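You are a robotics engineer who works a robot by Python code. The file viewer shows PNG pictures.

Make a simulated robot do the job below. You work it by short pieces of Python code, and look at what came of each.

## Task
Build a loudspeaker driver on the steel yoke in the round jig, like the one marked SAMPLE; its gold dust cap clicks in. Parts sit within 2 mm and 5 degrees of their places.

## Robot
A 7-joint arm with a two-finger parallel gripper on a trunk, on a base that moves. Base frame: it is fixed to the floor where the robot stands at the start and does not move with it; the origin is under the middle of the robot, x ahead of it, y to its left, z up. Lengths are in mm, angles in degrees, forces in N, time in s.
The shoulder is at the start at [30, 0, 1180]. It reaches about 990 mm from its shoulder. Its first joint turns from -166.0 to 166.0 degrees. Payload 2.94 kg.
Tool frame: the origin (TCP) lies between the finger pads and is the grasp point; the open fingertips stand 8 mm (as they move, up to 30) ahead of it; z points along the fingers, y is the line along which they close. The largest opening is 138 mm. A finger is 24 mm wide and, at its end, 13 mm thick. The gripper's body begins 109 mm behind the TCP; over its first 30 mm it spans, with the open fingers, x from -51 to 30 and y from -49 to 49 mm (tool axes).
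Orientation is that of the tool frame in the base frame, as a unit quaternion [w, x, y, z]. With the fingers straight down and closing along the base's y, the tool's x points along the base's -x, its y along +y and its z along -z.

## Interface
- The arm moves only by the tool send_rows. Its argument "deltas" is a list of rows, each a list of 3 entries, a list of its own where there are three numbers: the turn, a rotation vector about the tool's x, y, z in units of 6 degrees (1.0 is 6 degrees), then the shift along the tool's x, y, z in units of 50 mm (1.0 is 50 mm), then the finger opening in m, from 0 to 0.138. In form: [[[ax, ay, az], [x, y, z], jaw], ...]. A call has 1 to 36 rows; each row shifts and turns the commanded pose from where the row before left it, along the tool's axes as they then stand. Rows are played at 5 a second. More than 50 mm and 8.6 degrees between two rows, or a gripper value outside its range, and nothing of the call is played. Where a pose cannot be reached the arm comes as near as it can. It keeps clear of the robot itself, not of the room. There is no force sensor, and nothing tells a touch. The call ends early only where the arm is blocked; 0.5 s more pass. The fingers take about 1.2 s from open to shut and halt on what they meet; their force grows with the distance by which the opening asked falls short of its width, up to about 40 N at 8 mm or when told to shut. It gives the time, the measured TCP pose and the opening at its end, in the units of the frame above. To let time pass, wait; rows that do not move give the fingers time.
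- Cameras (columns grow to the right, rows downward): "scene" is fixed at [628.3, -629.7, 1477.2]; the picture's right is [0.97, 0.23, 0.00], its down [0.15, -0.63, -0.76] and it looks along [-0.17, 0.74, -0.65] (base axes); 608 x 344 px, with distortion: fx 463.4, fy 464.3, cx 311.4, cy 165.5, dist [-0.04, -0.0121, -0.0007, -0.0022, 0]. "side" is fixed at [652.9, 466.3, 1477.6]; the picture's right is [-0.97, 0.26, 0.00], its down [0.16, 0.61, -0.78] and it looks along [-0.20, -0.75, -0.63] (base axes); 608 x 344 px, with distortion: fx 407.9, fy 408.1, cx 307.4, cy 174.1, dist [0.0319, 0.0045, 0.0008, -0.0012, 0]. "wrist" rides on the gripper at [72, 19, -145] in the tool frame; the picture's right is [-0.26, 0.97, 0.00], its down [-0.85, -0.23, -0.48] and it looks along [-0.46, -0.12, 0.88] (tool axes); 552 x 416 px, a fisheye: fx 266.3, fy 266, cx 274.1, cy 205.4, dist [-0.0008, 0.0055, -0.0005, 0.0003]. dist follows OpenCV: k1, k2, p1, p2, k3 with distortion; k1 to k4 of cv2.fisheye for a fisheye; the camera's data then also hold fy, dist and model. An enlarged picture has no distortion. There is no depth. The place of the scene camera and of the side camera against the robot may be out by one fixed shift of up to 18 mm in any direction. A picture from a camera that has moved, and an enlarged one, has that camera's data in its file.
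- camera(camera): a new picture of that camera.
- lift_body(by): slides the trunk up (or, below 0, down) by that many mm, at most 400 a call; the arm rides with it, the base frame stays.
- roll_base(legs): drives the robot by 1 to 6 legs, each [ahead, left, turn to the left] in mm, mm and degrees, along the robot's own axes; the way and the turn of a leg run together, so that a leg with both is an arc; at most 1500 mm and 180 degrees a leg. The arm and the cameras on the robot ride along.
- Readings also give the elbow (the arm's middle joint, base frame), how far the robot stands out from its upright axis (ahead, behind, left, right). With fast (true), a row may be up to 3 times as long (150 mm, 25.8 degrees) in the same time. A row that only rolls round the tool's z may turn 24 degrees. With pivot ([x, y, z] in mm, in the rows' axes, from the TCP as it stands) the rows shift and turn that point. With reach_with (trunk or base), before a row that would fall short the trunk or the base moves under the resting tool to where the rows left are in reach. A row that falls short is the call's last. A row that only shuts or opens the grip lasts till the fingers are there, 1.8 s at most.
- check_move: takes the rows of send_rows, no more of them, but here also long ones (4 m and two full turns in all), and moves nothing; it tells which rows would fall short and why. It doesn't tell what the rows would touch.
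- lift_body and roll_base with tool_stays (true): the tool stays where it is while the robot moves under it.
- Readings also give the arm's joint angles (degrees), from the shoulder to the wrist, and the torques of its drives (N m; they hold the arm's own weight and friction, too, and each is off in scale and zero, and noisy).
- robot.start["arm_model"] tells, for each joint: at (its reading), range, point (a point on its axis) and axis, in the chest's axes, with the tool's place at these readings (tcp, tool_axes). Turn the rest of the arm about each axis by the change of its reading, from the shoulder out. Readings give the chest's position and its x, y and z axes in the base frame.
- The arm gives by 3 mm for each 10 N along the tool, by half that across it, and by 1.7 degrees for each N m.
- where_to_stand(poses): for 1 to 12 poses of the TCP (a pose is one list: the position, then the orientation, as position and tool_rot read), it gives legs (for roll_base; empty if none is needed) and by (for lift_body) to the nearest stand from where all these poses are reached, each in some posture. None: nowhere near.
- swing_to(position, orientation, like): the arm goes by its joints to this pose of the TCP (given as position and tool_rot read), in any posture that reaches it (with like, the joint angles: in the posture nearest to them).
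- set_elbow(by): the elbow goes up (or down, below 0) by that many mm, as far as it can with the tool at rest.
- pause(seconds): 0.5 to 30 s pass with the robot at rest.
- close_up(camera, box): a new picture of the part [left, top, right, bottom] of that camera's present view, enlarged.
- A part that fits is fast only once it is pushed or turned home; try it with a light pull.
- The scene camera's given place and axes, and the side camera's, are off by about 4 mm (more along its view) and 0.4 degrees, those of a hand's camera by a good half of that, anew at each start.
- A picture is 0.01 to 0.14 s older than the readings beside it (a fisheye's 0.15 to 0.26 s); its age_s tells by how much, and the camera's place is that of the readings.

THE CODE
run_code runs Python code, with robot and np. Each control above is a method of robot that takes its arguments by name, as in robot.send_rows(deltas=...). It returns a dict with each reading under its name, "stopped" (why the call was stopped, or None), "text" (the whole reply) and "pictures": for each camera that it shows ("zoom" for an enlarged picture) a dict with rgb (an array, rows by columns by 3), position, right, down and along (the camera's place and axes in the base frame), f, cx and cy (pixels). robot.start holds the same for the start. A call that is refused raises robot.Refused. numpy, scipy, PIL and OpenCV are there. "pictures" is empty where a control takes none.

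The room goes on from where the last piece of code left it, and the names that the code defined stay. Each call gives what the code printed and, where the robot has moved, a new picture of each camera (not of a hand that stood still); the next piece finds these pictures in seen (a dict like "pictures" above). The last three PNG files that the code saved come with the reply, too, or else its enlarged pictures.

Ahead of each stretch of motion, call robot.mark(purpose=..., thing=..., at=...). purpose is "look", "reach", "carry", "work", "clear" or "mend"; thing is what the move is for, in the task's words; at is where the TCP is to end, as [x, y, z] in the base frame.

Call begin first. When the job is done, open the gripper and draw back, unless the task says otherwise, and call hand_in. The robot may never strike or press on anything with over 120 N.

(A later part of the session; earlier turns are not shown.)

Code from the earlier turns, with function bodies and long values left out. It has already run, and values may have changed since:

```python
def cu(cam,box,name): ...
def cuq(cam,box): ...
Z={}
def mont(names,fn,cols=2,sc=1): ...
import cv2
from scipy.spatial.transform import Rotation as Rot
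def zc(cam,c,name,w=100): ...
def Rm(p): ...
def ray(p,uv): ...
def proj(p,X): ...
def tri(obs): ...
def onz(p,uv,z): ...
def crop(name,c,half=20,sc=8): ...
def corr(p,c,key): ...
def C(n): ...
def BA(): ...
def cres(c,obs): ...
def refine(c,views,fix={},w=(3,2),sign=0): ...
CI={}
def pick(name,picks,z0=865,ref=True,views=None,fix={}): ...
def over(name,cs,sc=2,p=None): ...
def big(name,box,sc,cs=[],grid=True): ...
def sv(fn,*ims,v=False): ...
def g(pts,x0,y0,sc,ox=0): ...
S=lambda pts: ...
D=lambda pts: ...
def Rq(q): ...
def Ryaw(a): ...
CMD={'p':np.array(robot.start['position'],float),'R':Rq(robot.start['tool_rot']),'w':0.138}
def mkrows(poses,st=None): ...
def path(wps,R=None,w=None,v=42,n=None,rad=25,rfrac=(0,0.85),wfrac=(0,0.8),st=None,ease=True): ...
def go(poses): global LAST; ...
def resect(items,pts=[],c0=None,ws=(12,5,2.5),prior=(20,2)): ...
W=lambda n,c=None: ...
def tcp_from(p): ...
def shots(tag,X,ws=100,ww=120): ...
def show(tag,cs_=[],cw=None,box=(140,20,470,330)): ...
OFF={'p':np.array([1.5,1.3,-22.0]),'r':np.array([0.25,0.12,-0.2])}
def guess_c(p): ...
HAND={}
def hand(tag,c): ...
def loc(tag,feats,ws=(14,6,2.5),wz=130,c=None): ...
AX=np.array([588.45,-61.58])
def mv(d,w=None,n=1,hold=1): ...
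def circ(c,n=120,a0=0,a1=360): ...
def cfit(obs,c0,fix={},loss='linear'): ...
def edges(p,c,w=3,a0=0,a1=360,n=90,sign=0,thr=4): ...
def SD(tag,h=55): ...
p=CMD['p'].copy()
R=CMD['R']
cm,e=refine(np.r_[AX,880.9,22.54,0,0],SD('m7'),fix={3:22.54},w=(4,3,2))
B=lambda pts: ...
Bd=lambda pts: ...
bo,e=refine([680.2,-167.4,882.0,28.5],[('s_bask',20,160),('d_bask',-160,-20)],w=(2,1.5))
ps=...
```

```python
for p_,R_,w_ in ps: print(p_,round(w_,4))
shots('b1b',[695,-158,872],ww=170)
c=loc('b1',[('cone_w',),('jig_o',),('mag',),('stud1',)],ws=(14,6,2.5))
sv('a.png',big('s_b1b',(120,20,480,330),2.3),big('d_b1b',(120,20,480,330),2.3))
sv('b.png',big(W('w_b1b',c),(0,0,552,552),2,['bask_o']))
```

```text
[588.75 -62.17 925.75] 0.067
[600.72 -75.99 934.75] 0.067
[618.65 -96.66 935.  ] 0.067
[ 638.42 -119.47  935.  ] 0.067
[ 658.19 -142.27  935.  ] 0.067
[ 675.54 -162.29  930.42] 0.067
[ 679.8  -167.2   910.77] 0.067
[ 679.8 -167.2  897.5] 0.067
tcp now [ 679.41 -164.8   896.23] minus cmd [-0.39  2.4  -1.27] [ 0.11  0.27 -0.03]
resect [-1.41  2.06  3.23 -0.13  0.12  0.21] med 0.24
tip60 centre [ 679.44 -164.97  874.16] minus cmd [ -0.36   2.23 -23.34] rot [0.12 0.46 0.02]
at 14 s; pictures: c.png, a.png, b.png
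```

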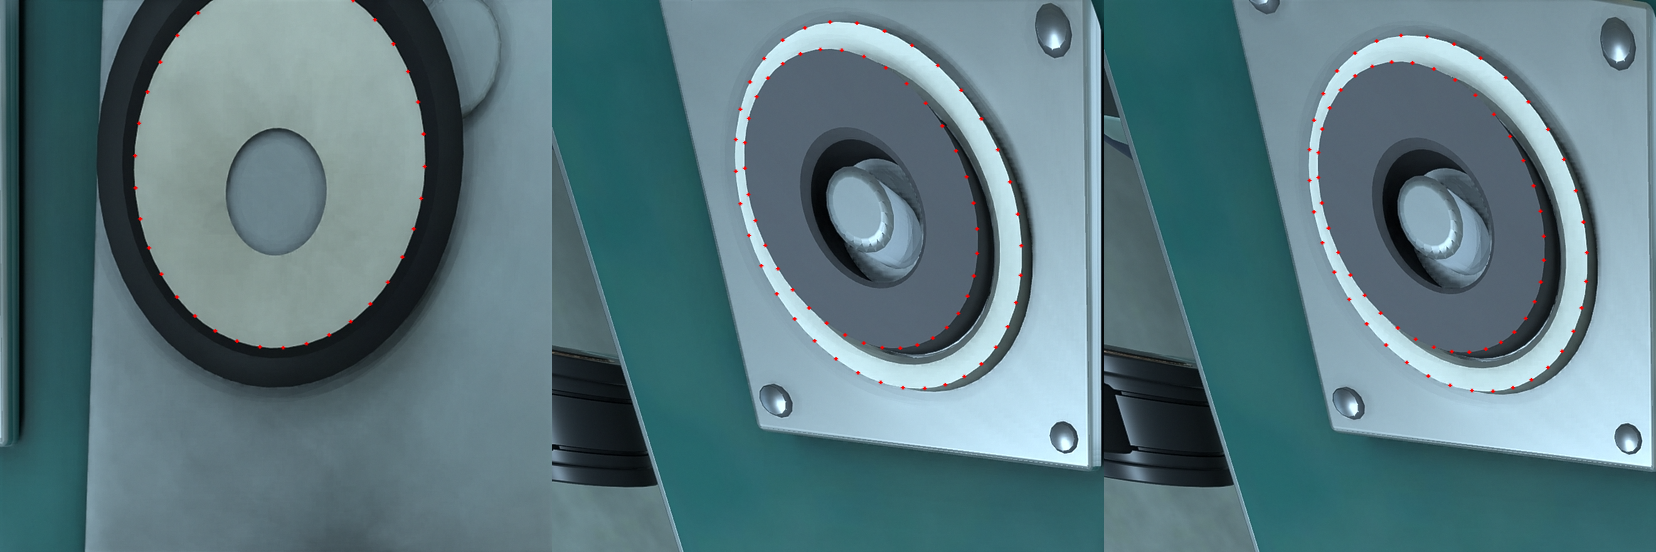

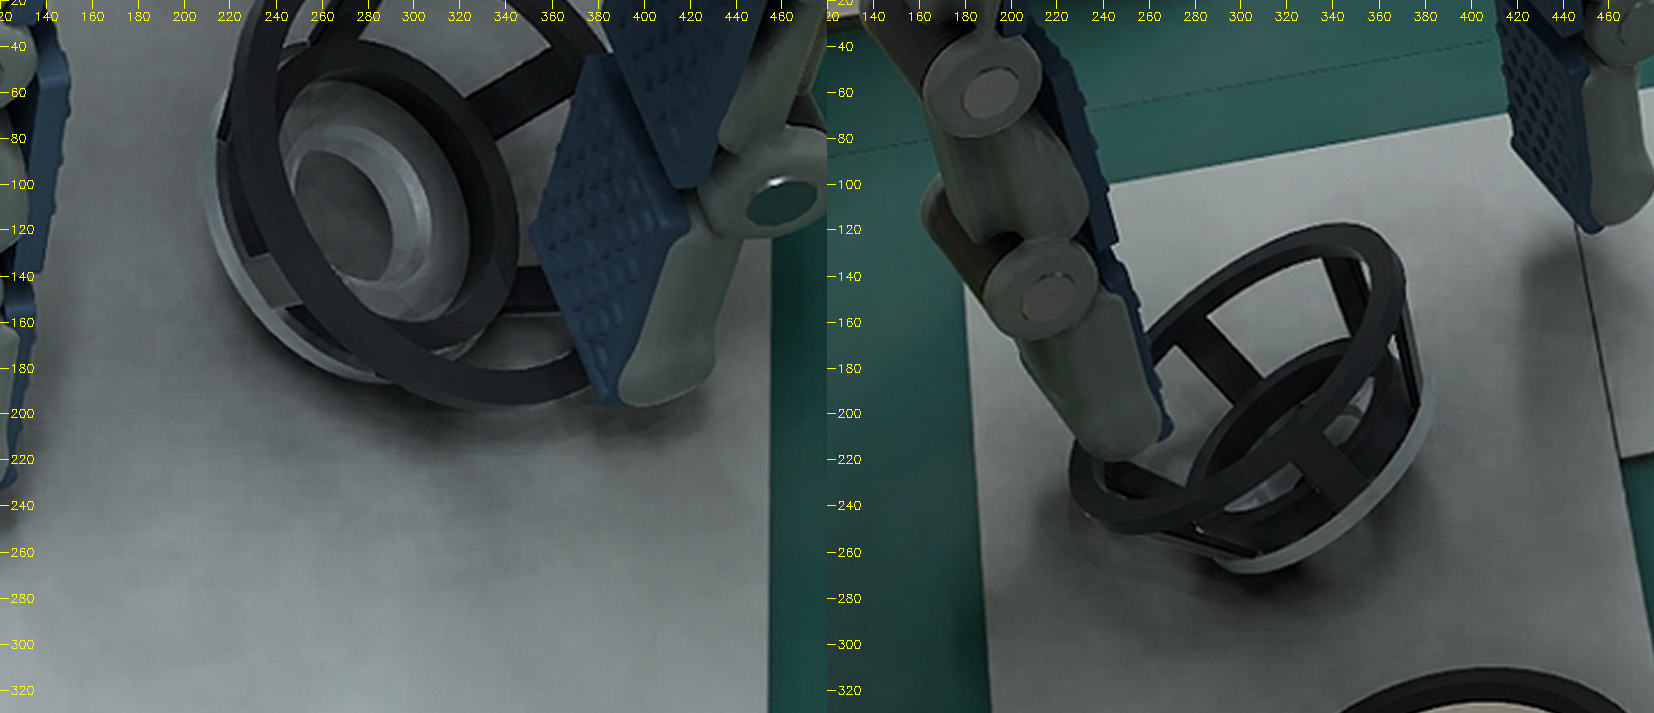

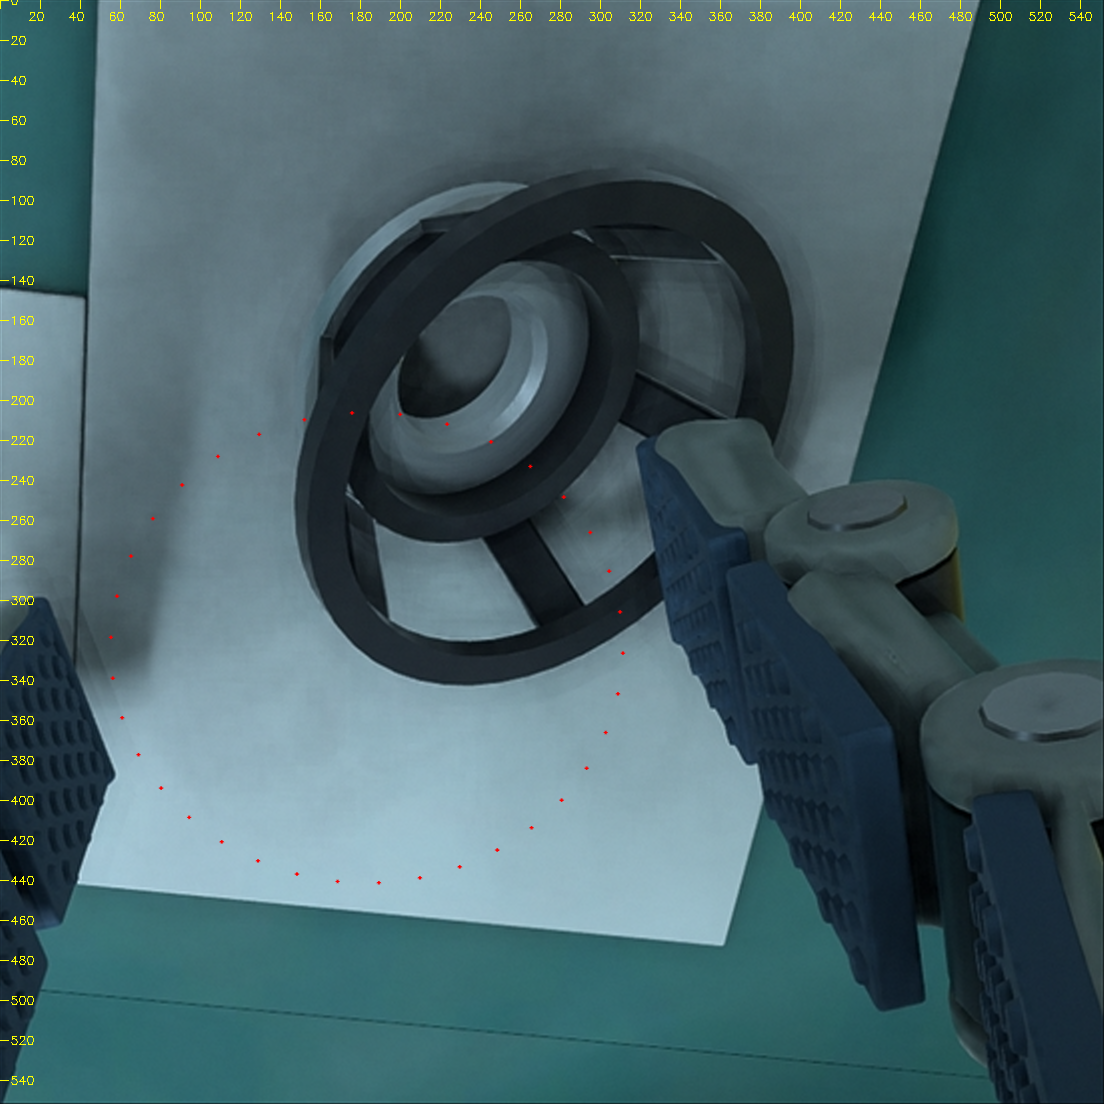

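```python
wb=W('w_b1b',c)
obs=[(C('s_b1b'),g([(243,100),(262,215),(310,300),(400,377),(520,403),(585,387),(590,25)],120,20,2.3)),
     (C('d_b1b'),g([(1335,223),(1392,275),(1230,272),(1160,325),(1070,470),(1120,520),(1250,472)],120,20,2.3,828)),
     (wb,g([(640,180),(793,340),(470,684),(307,520),(520,218),(620,632),(740,220)],0,0,2))]
cb,e=cfit(obs,[700,-158,880,28.5,15,30],fix={3:28.5},loss='soft_l1'); print(cb,e)
ax=Rot.from_rotvec([cb[4],cb[5],0],degrees=True).apply([0,0,1]); print('axis',ax,'tilt',np.degrees(np.arccos(ax[2])))
P=circ(cb,72); print('lowest rim',P[P[:,2].argmin()],'highest',P[P[:,2].argmax()])
pl=np.r_[cb[:3]-ax*22.5,20,cb[4:]]; P=circ(pl,72); print('plate centre',pl[:3],'lowest',P[P[:,2].argmin()])
t,Rh=HAND['b1']
for sx in(-12,12):
    for dy in (33.7,46.7): print('finger corner',t+Rh.apply([sx,dy,-1]))
sv('a.png',big('s_b1b',(120,20,480,330),2.3,[cb,pl]),big('d_b1b',(120,20,480,330),2.3,[cb,pl]))
sv('b.png',big(wb,(0,0,552,552),1.5,[cb,pl]))
```

```text
[ 696.52 -140.98  885.34   28.5    12.7    27.05] 0.7554662271714794
axis [ 0.45 -0.21  0.87] tilt 29.880226833950363
lowest rim [ 718.92 -151.41  871.14] highest [ 674.12 -130.54  899.54]
plate centre [ 686.37 -136.21  865.83] lowest [ 702.09 -143.53  855.86]
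finger corner [ 715.19 -163.47  874.87]
finger corner [ 727.24 -158.6   874.79]
finger corner [ 706.19 -141.22  874.99]
finger corner [ 718.24 -136.35  874.91]
at 14 s; pictures: a.png, b.png
```

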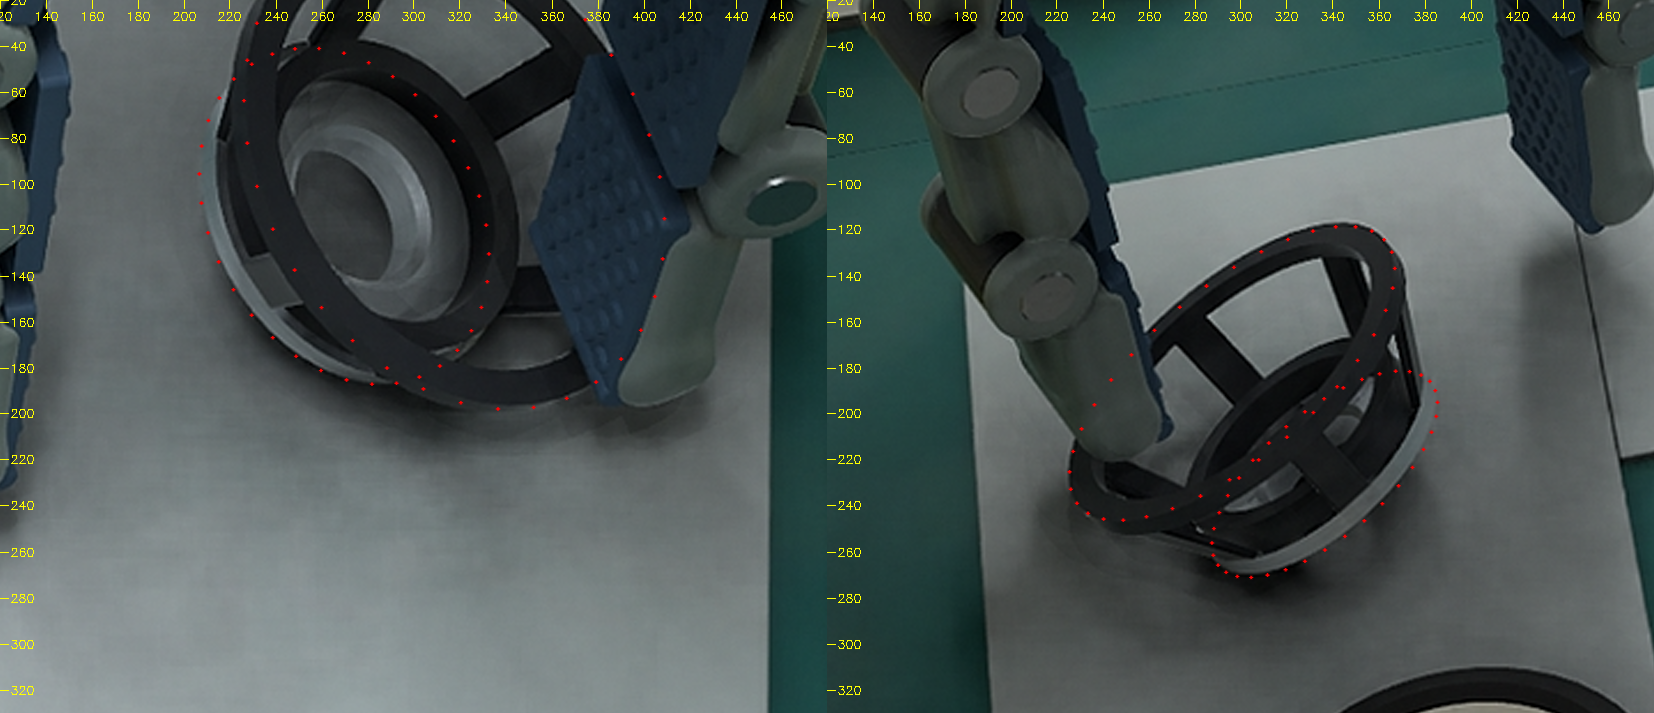

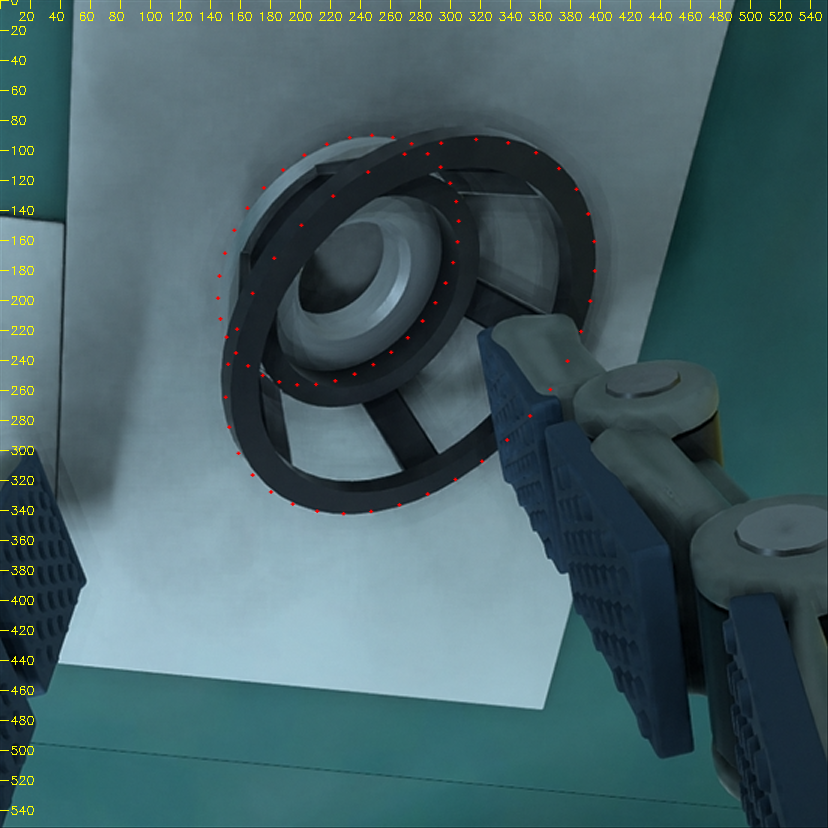

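```python
robot.mark(purpose='mend',thing='basket tipped under the fingertip',at=[679.8,-167.2,919.5])
p=CMD['p'].copy();R=CMD['R']
r=go([(p+[0,0,z],R,0.067) for z in(1.5,3.5,5.5,7.5,10,14,19,22,22,22)])
shots('b2',[685,-138,872],ww=170)
sv('a.png',big('s_b2',(120,20,480,330),2.3),big('d_b2',(120,20,480,330),2.3))
sv('b.png',big(W('w_b2',c),(0,0,552,552),2))
```

```text
rows 10 stopped None cmd [ 679.8 -167.2  919.5] pos [680.7, -168.2, 921.8] err [ 0.9 -1.   2.3] rot err [ 0.06  0.1  -0.14] w 67.4 t 15.9
  J [6.0, 65.8, -20.6, 49.8, 20.3, 67.4, 45.2] T [0.92, -24.3, -2.54, -7.82, 0.05, 0.08, 0.06] chest [-0.5, -0.2, 1180.1]
tcp now [ 680.31 -165.83  919.51] minus cmd [0.51 1.37 0.01] [-0.02  0.12 -0.  ]
at 16 s; pictures: scene, wrist, side, a.png, b.png
```

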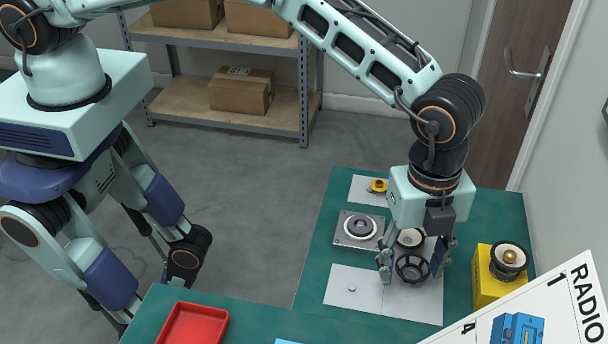

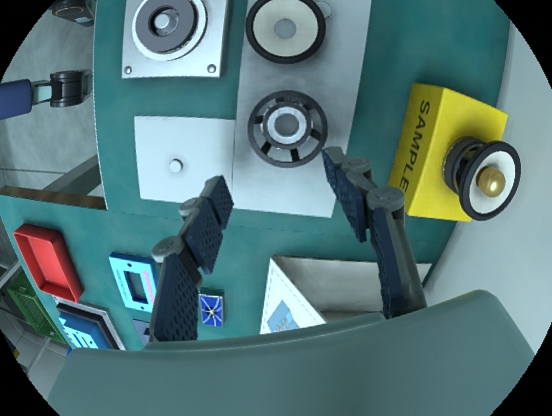

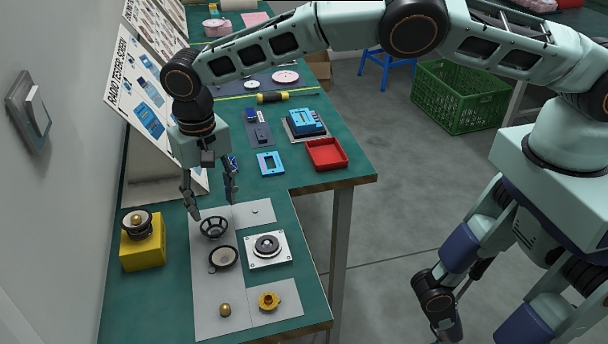

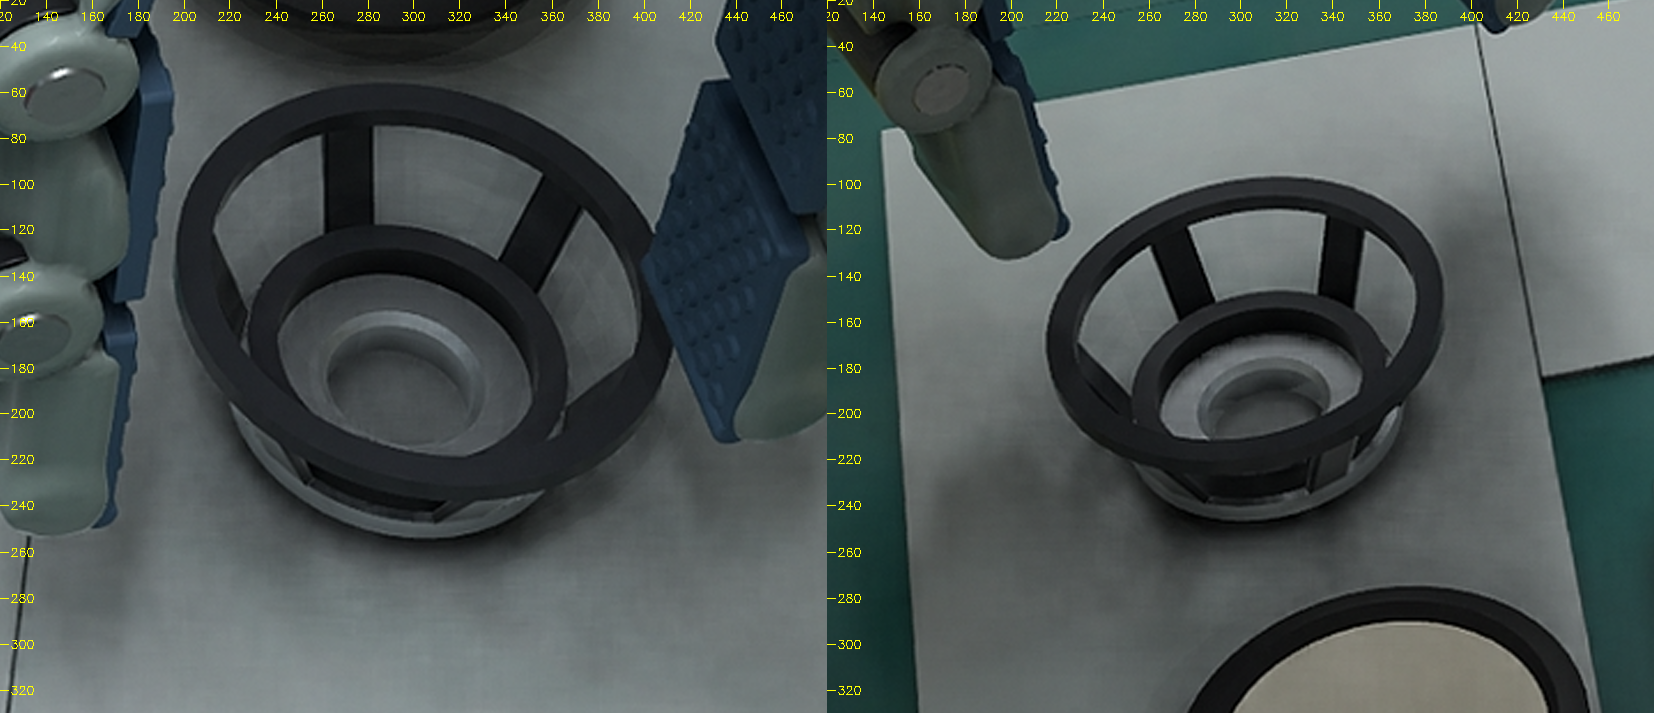

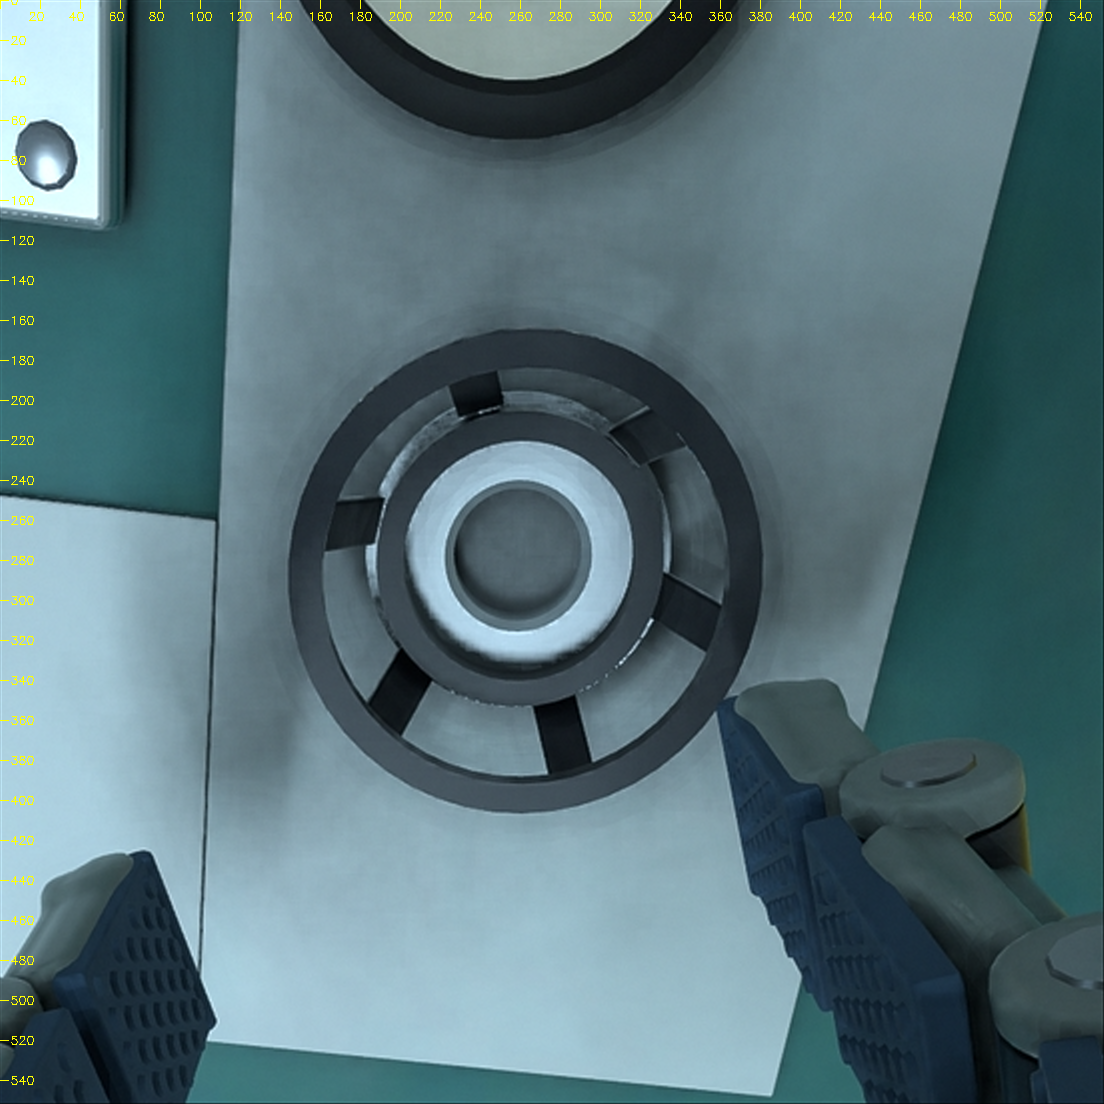

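```python
c=loc('b2',[('cone_w',),('jig_o',),('mag',)],ws=(14,6,2.5))
wb=W('w_b2',c)
X=onz(wb,(262.5,285.5),882); print(X)
bo,e=refine([X[0],X[1],882.0,28.5],[('s_b2',20,160),('d_b2',-160,-20),(wb,0,360)],w=(4,2,1.5)); print('rim',bo,e)
CI['bask_o']=bo
A=[]
for uv in g([(473,378),(668,422),(718,629),(570,774),(385,720),(327,524)],0,0,2):
    X=onz(wb,uv,880)-bo[:3]; A.append(np.degrees(np.arctan2(X[1],X[0]))%60)
print(np.array(A),np.mean(A))
print('cone',refine(CI['cone_w'],[(W('w_b2_cone_w',c),0,360)],w=(3,2)))
zc('wrist',(478,175),'w_b2_samp',110)
ws=W('w_b2_samp',c)
# sample's spokes at 30 mod 60 for comparison
im=big(ws,(0,0,552,552),2,['S_w'],False)
for a in range(30,390,60):
    for rr,z in((19,922.5),(22,930),(25,938)):
        q=proj(ws,[819.1+rr*np.cos(np.radians(a)),-131.2+rr*np.sin(np.radians(a)),z])[0]; cv2.circle(im,(int(q[0]*2),int(q[1]*2)),3,(0,255,0),-1)
sv('b.png',cv2.convertScaleAbs(im,alpha=1.6)); sv('a.png',big('s_b2',(120,20,480,330),2.3,[bo]),big('d_b2',(120,20,480,330),2.3,[bo]))
```

```text
resect [-1.94  2.54  2.28 -0.21  0.27  0.19] med 0.17
tip60 centre [ 679.36 -165.91  898.4 ] minus cmd [ -0.44   1.29 -21.1 ] rot [ 0.06  0.46 -0.04]
[ 683.99 -133.34  882.  ]
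rim [ 684.15 -133.97  883.68   28.42] 0.08381437600953434
[53.28 53.41 51.07 51.01 53.25 53.22] 52.539111372440765
cone (array([673.65, -61.01, 870.34,  22.41]), np.float64(0.08985305495736465))
at 16 s; pictures: c.png, b.png, a.png
```

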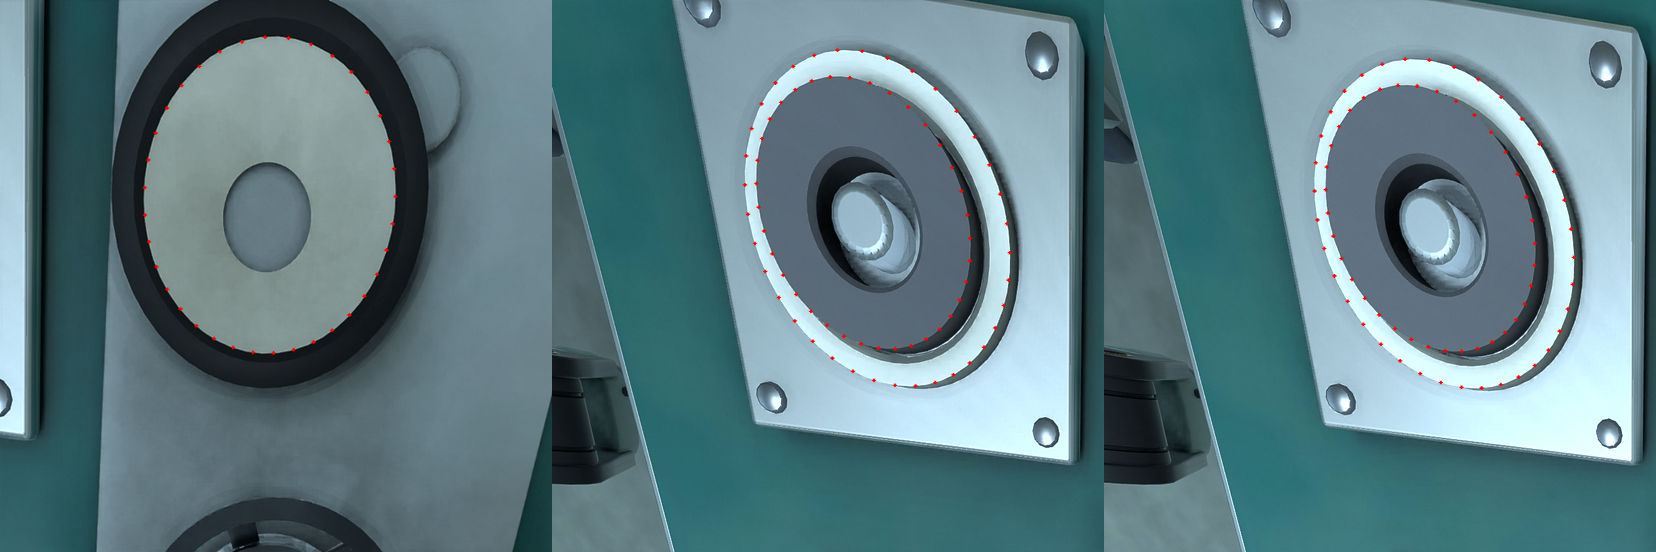

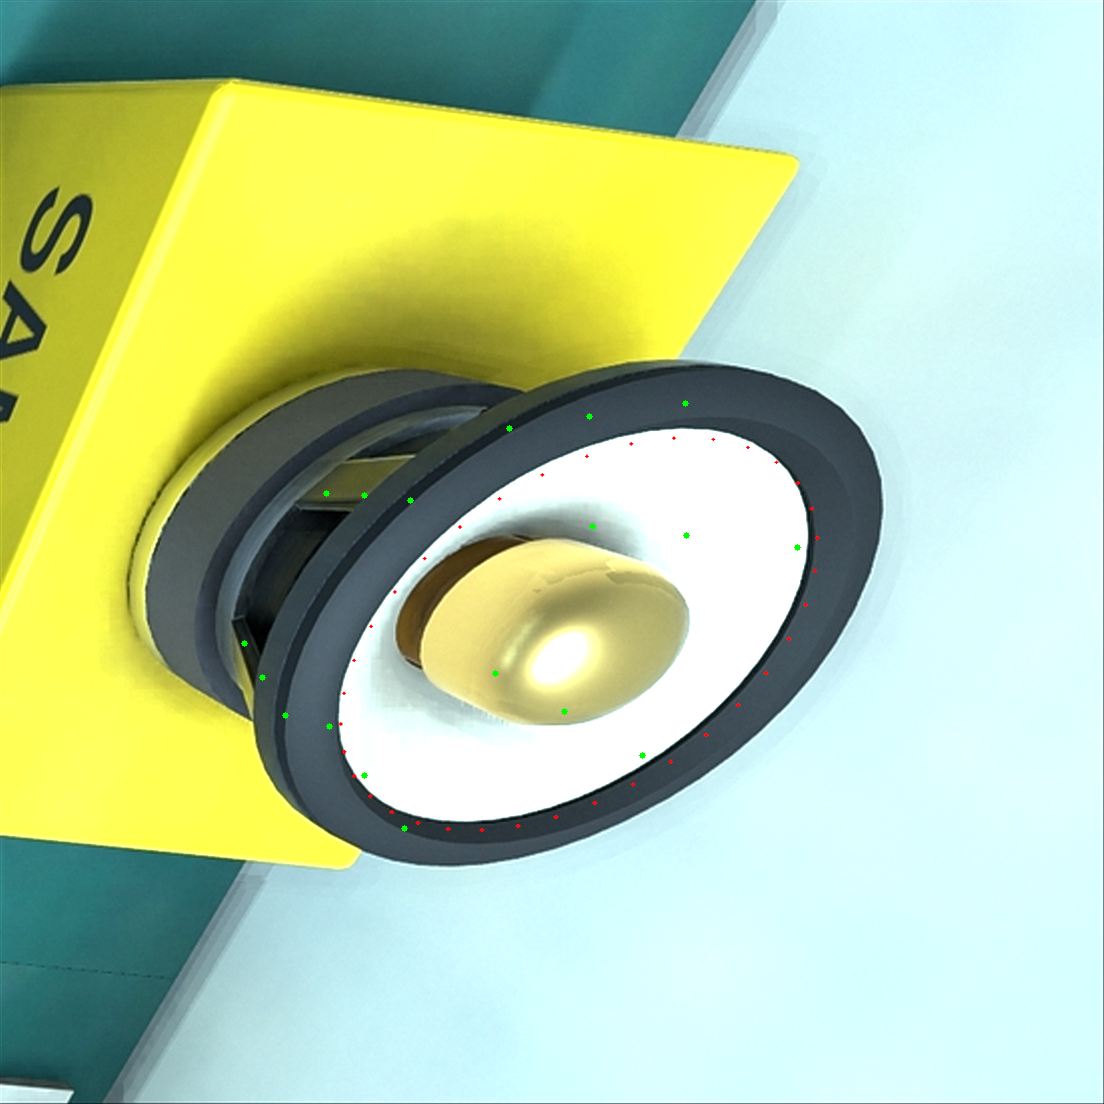

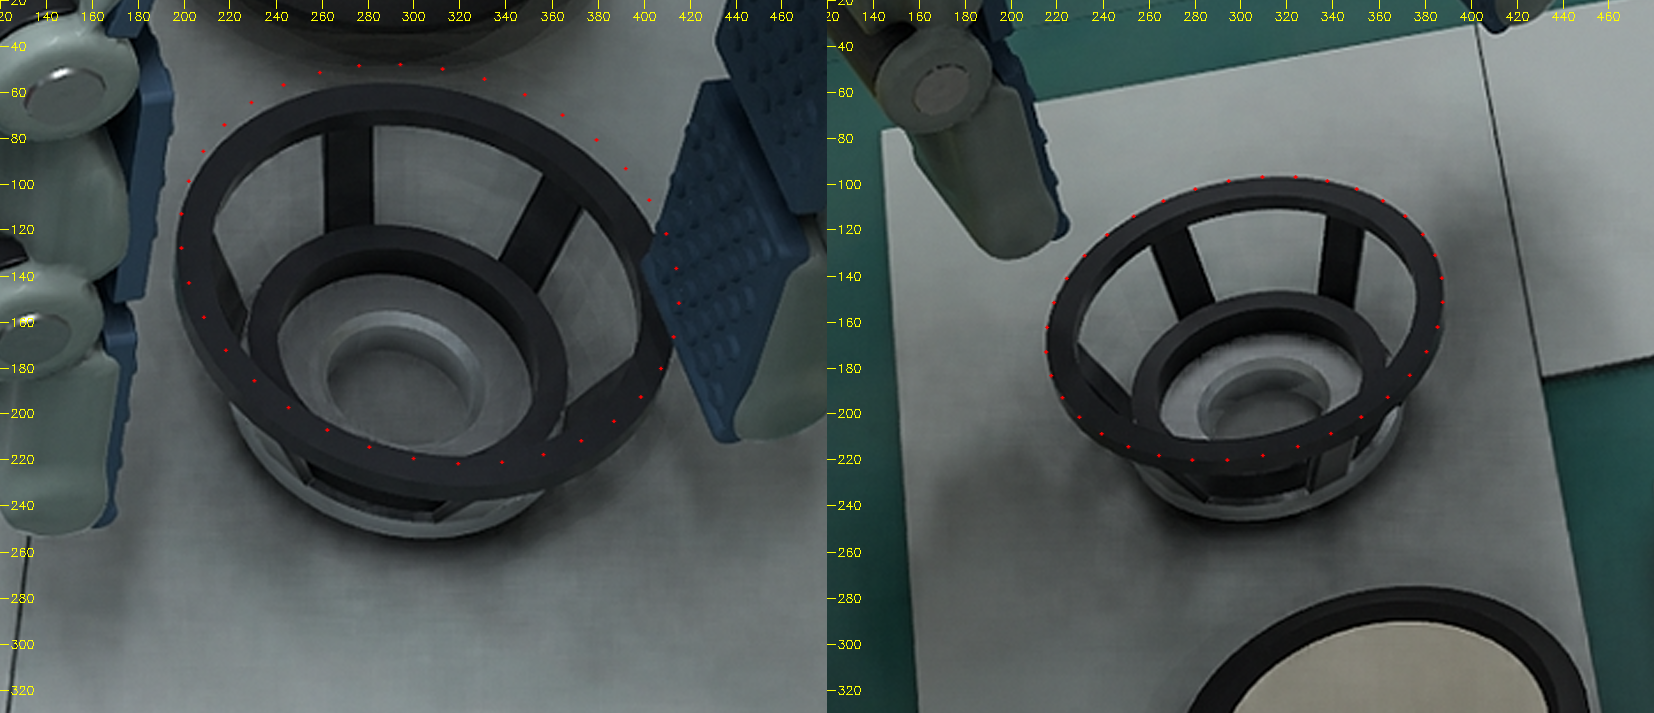

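```python
bo,e=refine([684.1,-135.4,882.0,28.5],[('s_b2',35,160),('d_b2',-160,-20)],fix={3:28.5},w=(4,2,1.5)); print('rim',bo,e)
CI['bask_o']=bo
robot.mark(purpose='reach',thing='basket',at=[bo[0],bo[1]-1,897.5])
ps=path([[bo[0],bo[1]-1.0,915]],v=12)
r=go(ps+[ps[-1]])
shots('b3',[*bo[:2],872],ww=170)
b3,e=refine(bo,[('s_b3',50,150),('d_b3',-150,-30)],fix={3:28.5},w=(4,2,1.5)); print('rim',b3,e)
c=loc('b3',[('bask_o',),('cone_w',),('mag',),('stud1',)],ws=(14,6,2.5),wz=150)
show('b3',['bask_o'],c)
```

```text
rim [ 684.14 -135.61  882.04   28.5 ] 0.14715732215470378
rows 5 stopped None cmd [ 684.14 -136.61  915.  ] pos [685.1, -137.3, 916.1] err [ 0.96 -0.69  1.1 ] rot err [-0.06  0.32 -0.08] w 67.4 t 17.0
  J [3.2, 65.5, -20.5, 51.3, 20.3, 66.2, 47.6] T [0.8, -24.26, -3.1, -7.69, -0.1, 0.07, 0.1] chest [-0.4, -0.1, 1180.1]
tcp now [ 683.71 -135.44  913.05] minus cmd [-0.43  1.17 -1.95] [0.01 0.24 0.07]
rim [ 684.15 -135.61  882.02   28.5 ] 0.146372872359259
resect [-2.96  4.34  2.51 -0.14  0.08 -0.08] med 0.32
tip60 centre [ 682.61 -137.41  892.69] minus cmd [ -1.53  -0.8  -22.31] rot [ 0.06  0.27 -0.12]
at 17 s; pictures: scene, wrist, side, c.png, a.png, b.png
```

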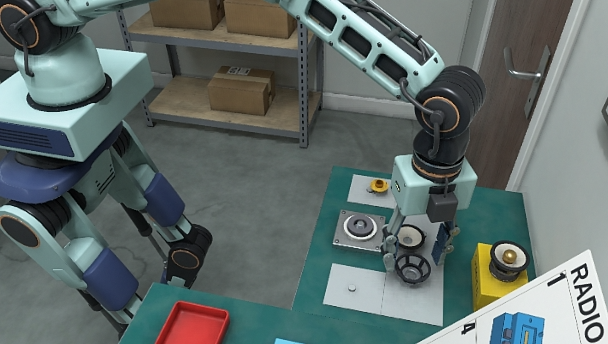

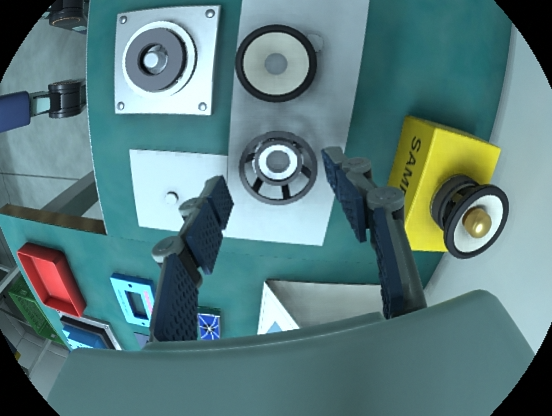

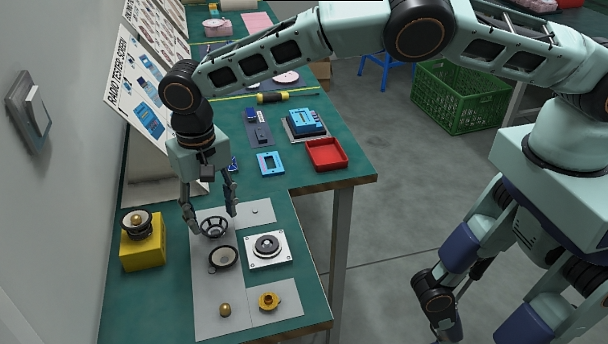

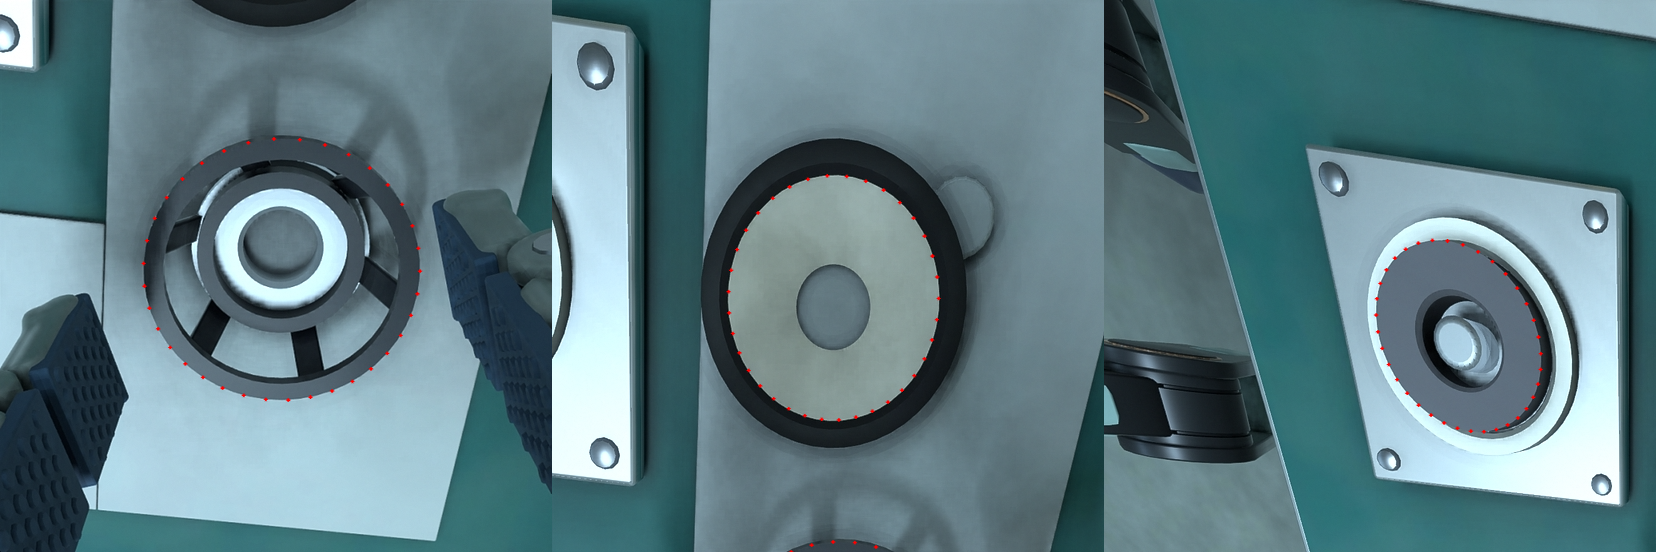

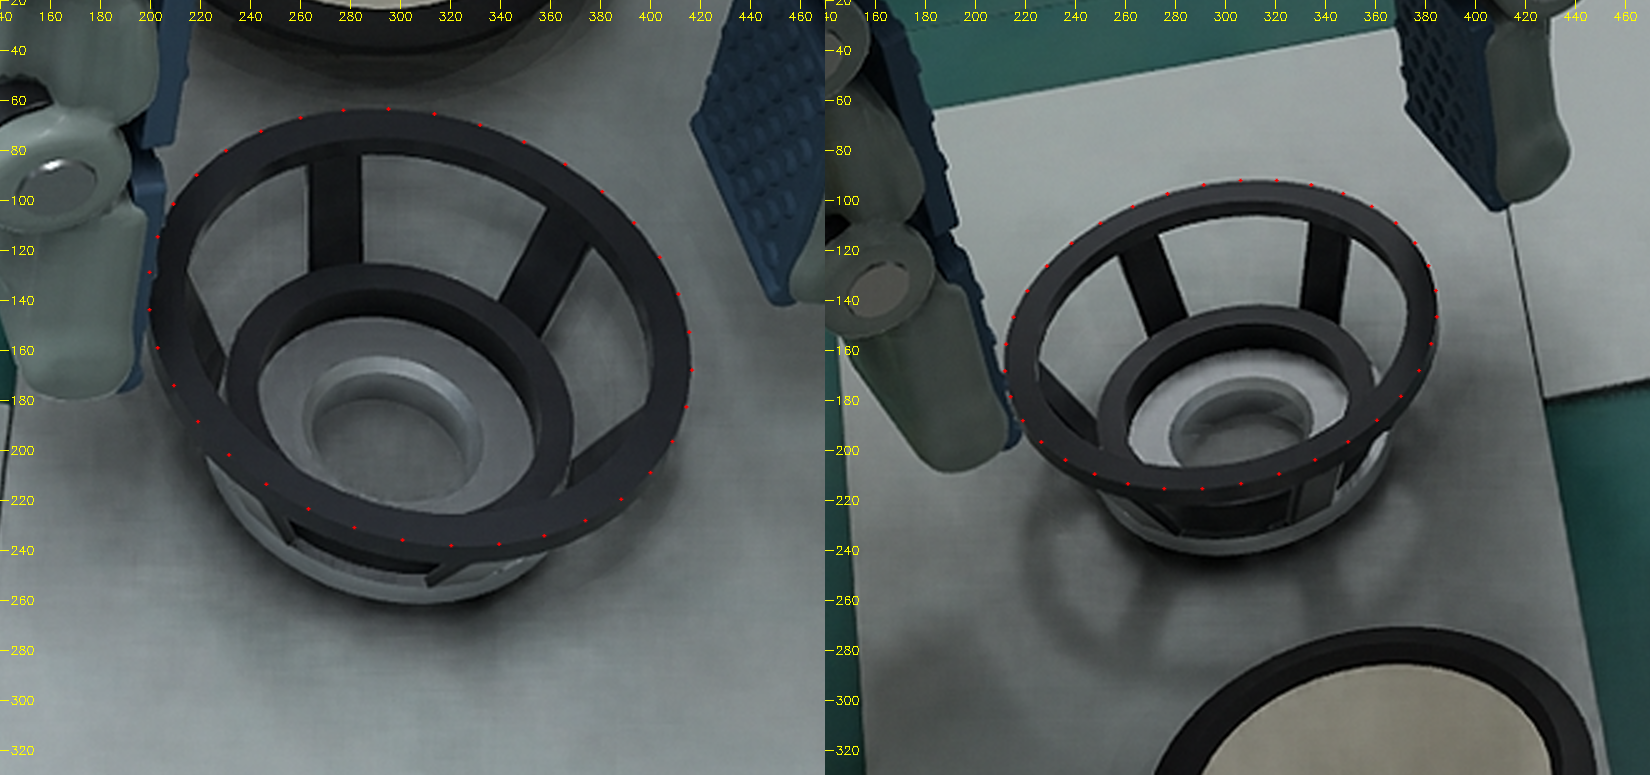

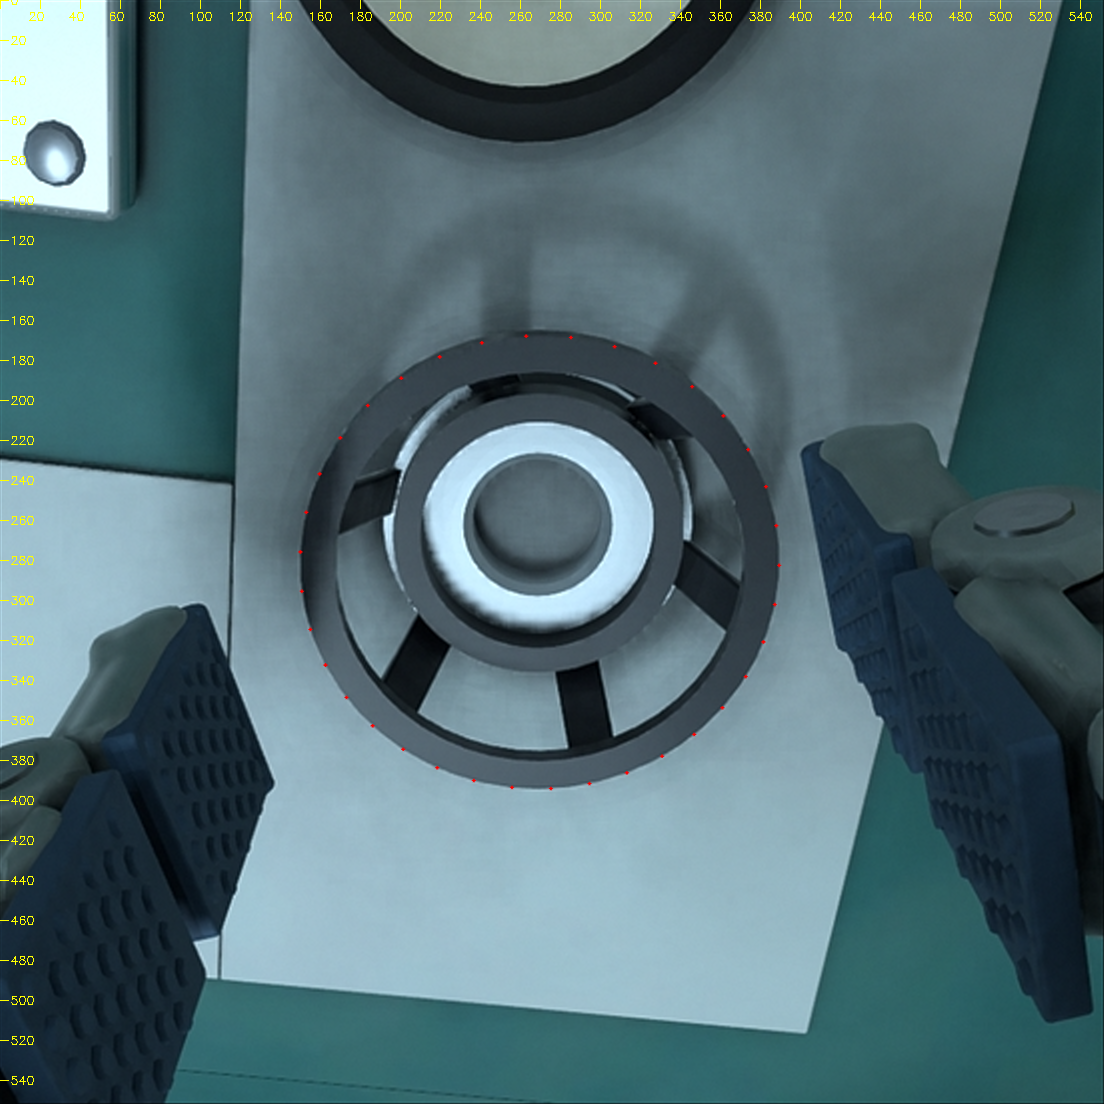

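```python
p=CMD['p']+[1.2,1.2,0];R=CMD['R']
r=go([(p+[0,0,-6],R,0.067),(p+[0,0,-13],R,0.067),(p+[0,0,-17.3],R,0.067),(p+[0,0,-17.3],R,0.067),(p+[0,0,-17.3],R,0.052)])
shots('b4',[*bo[:2],872],ww=170)
b4,e=refine(np.r_[bo,0,0],[('s_b4',50,150),('d_b4',-150,-30),('s_b4',-120,-30),('d_b4',60,150)],fix={3:28.5},w=(4,2,1.5)); print('rim',b4,e)
show('b4',[b4],guess_c(Z['wf_b4']))
```

```text
rows 5 stopped None cmd [ 685.34 -135.41  897.7 ] pos [685.5, -135.1, 897.7] err [0.16 0.31 0.  ] rot err [ 0.06  0.1  -0.14] w 56.4 t 18.4
  J [3.4, 67.3, -20.1, 50.6, 20.5, 65.1, 47.7] T [0.86, -24.67, -2.75, -7.04, -0.03, 0.02, 0.05] chest [-0.5, -0.2, 1180.1]
tcp now [ 686.11 -135.61  895.74] minus cmd [ 0.77 -0.2  -1.96] [ 0.1  0.2 -0. ]
rim [ 685.23 -135.25  882.07   28.5    -0.21    0.41] 0.11172257155063828
at 18 s; pictures: scene, wrist, side, a.png, b.png
```

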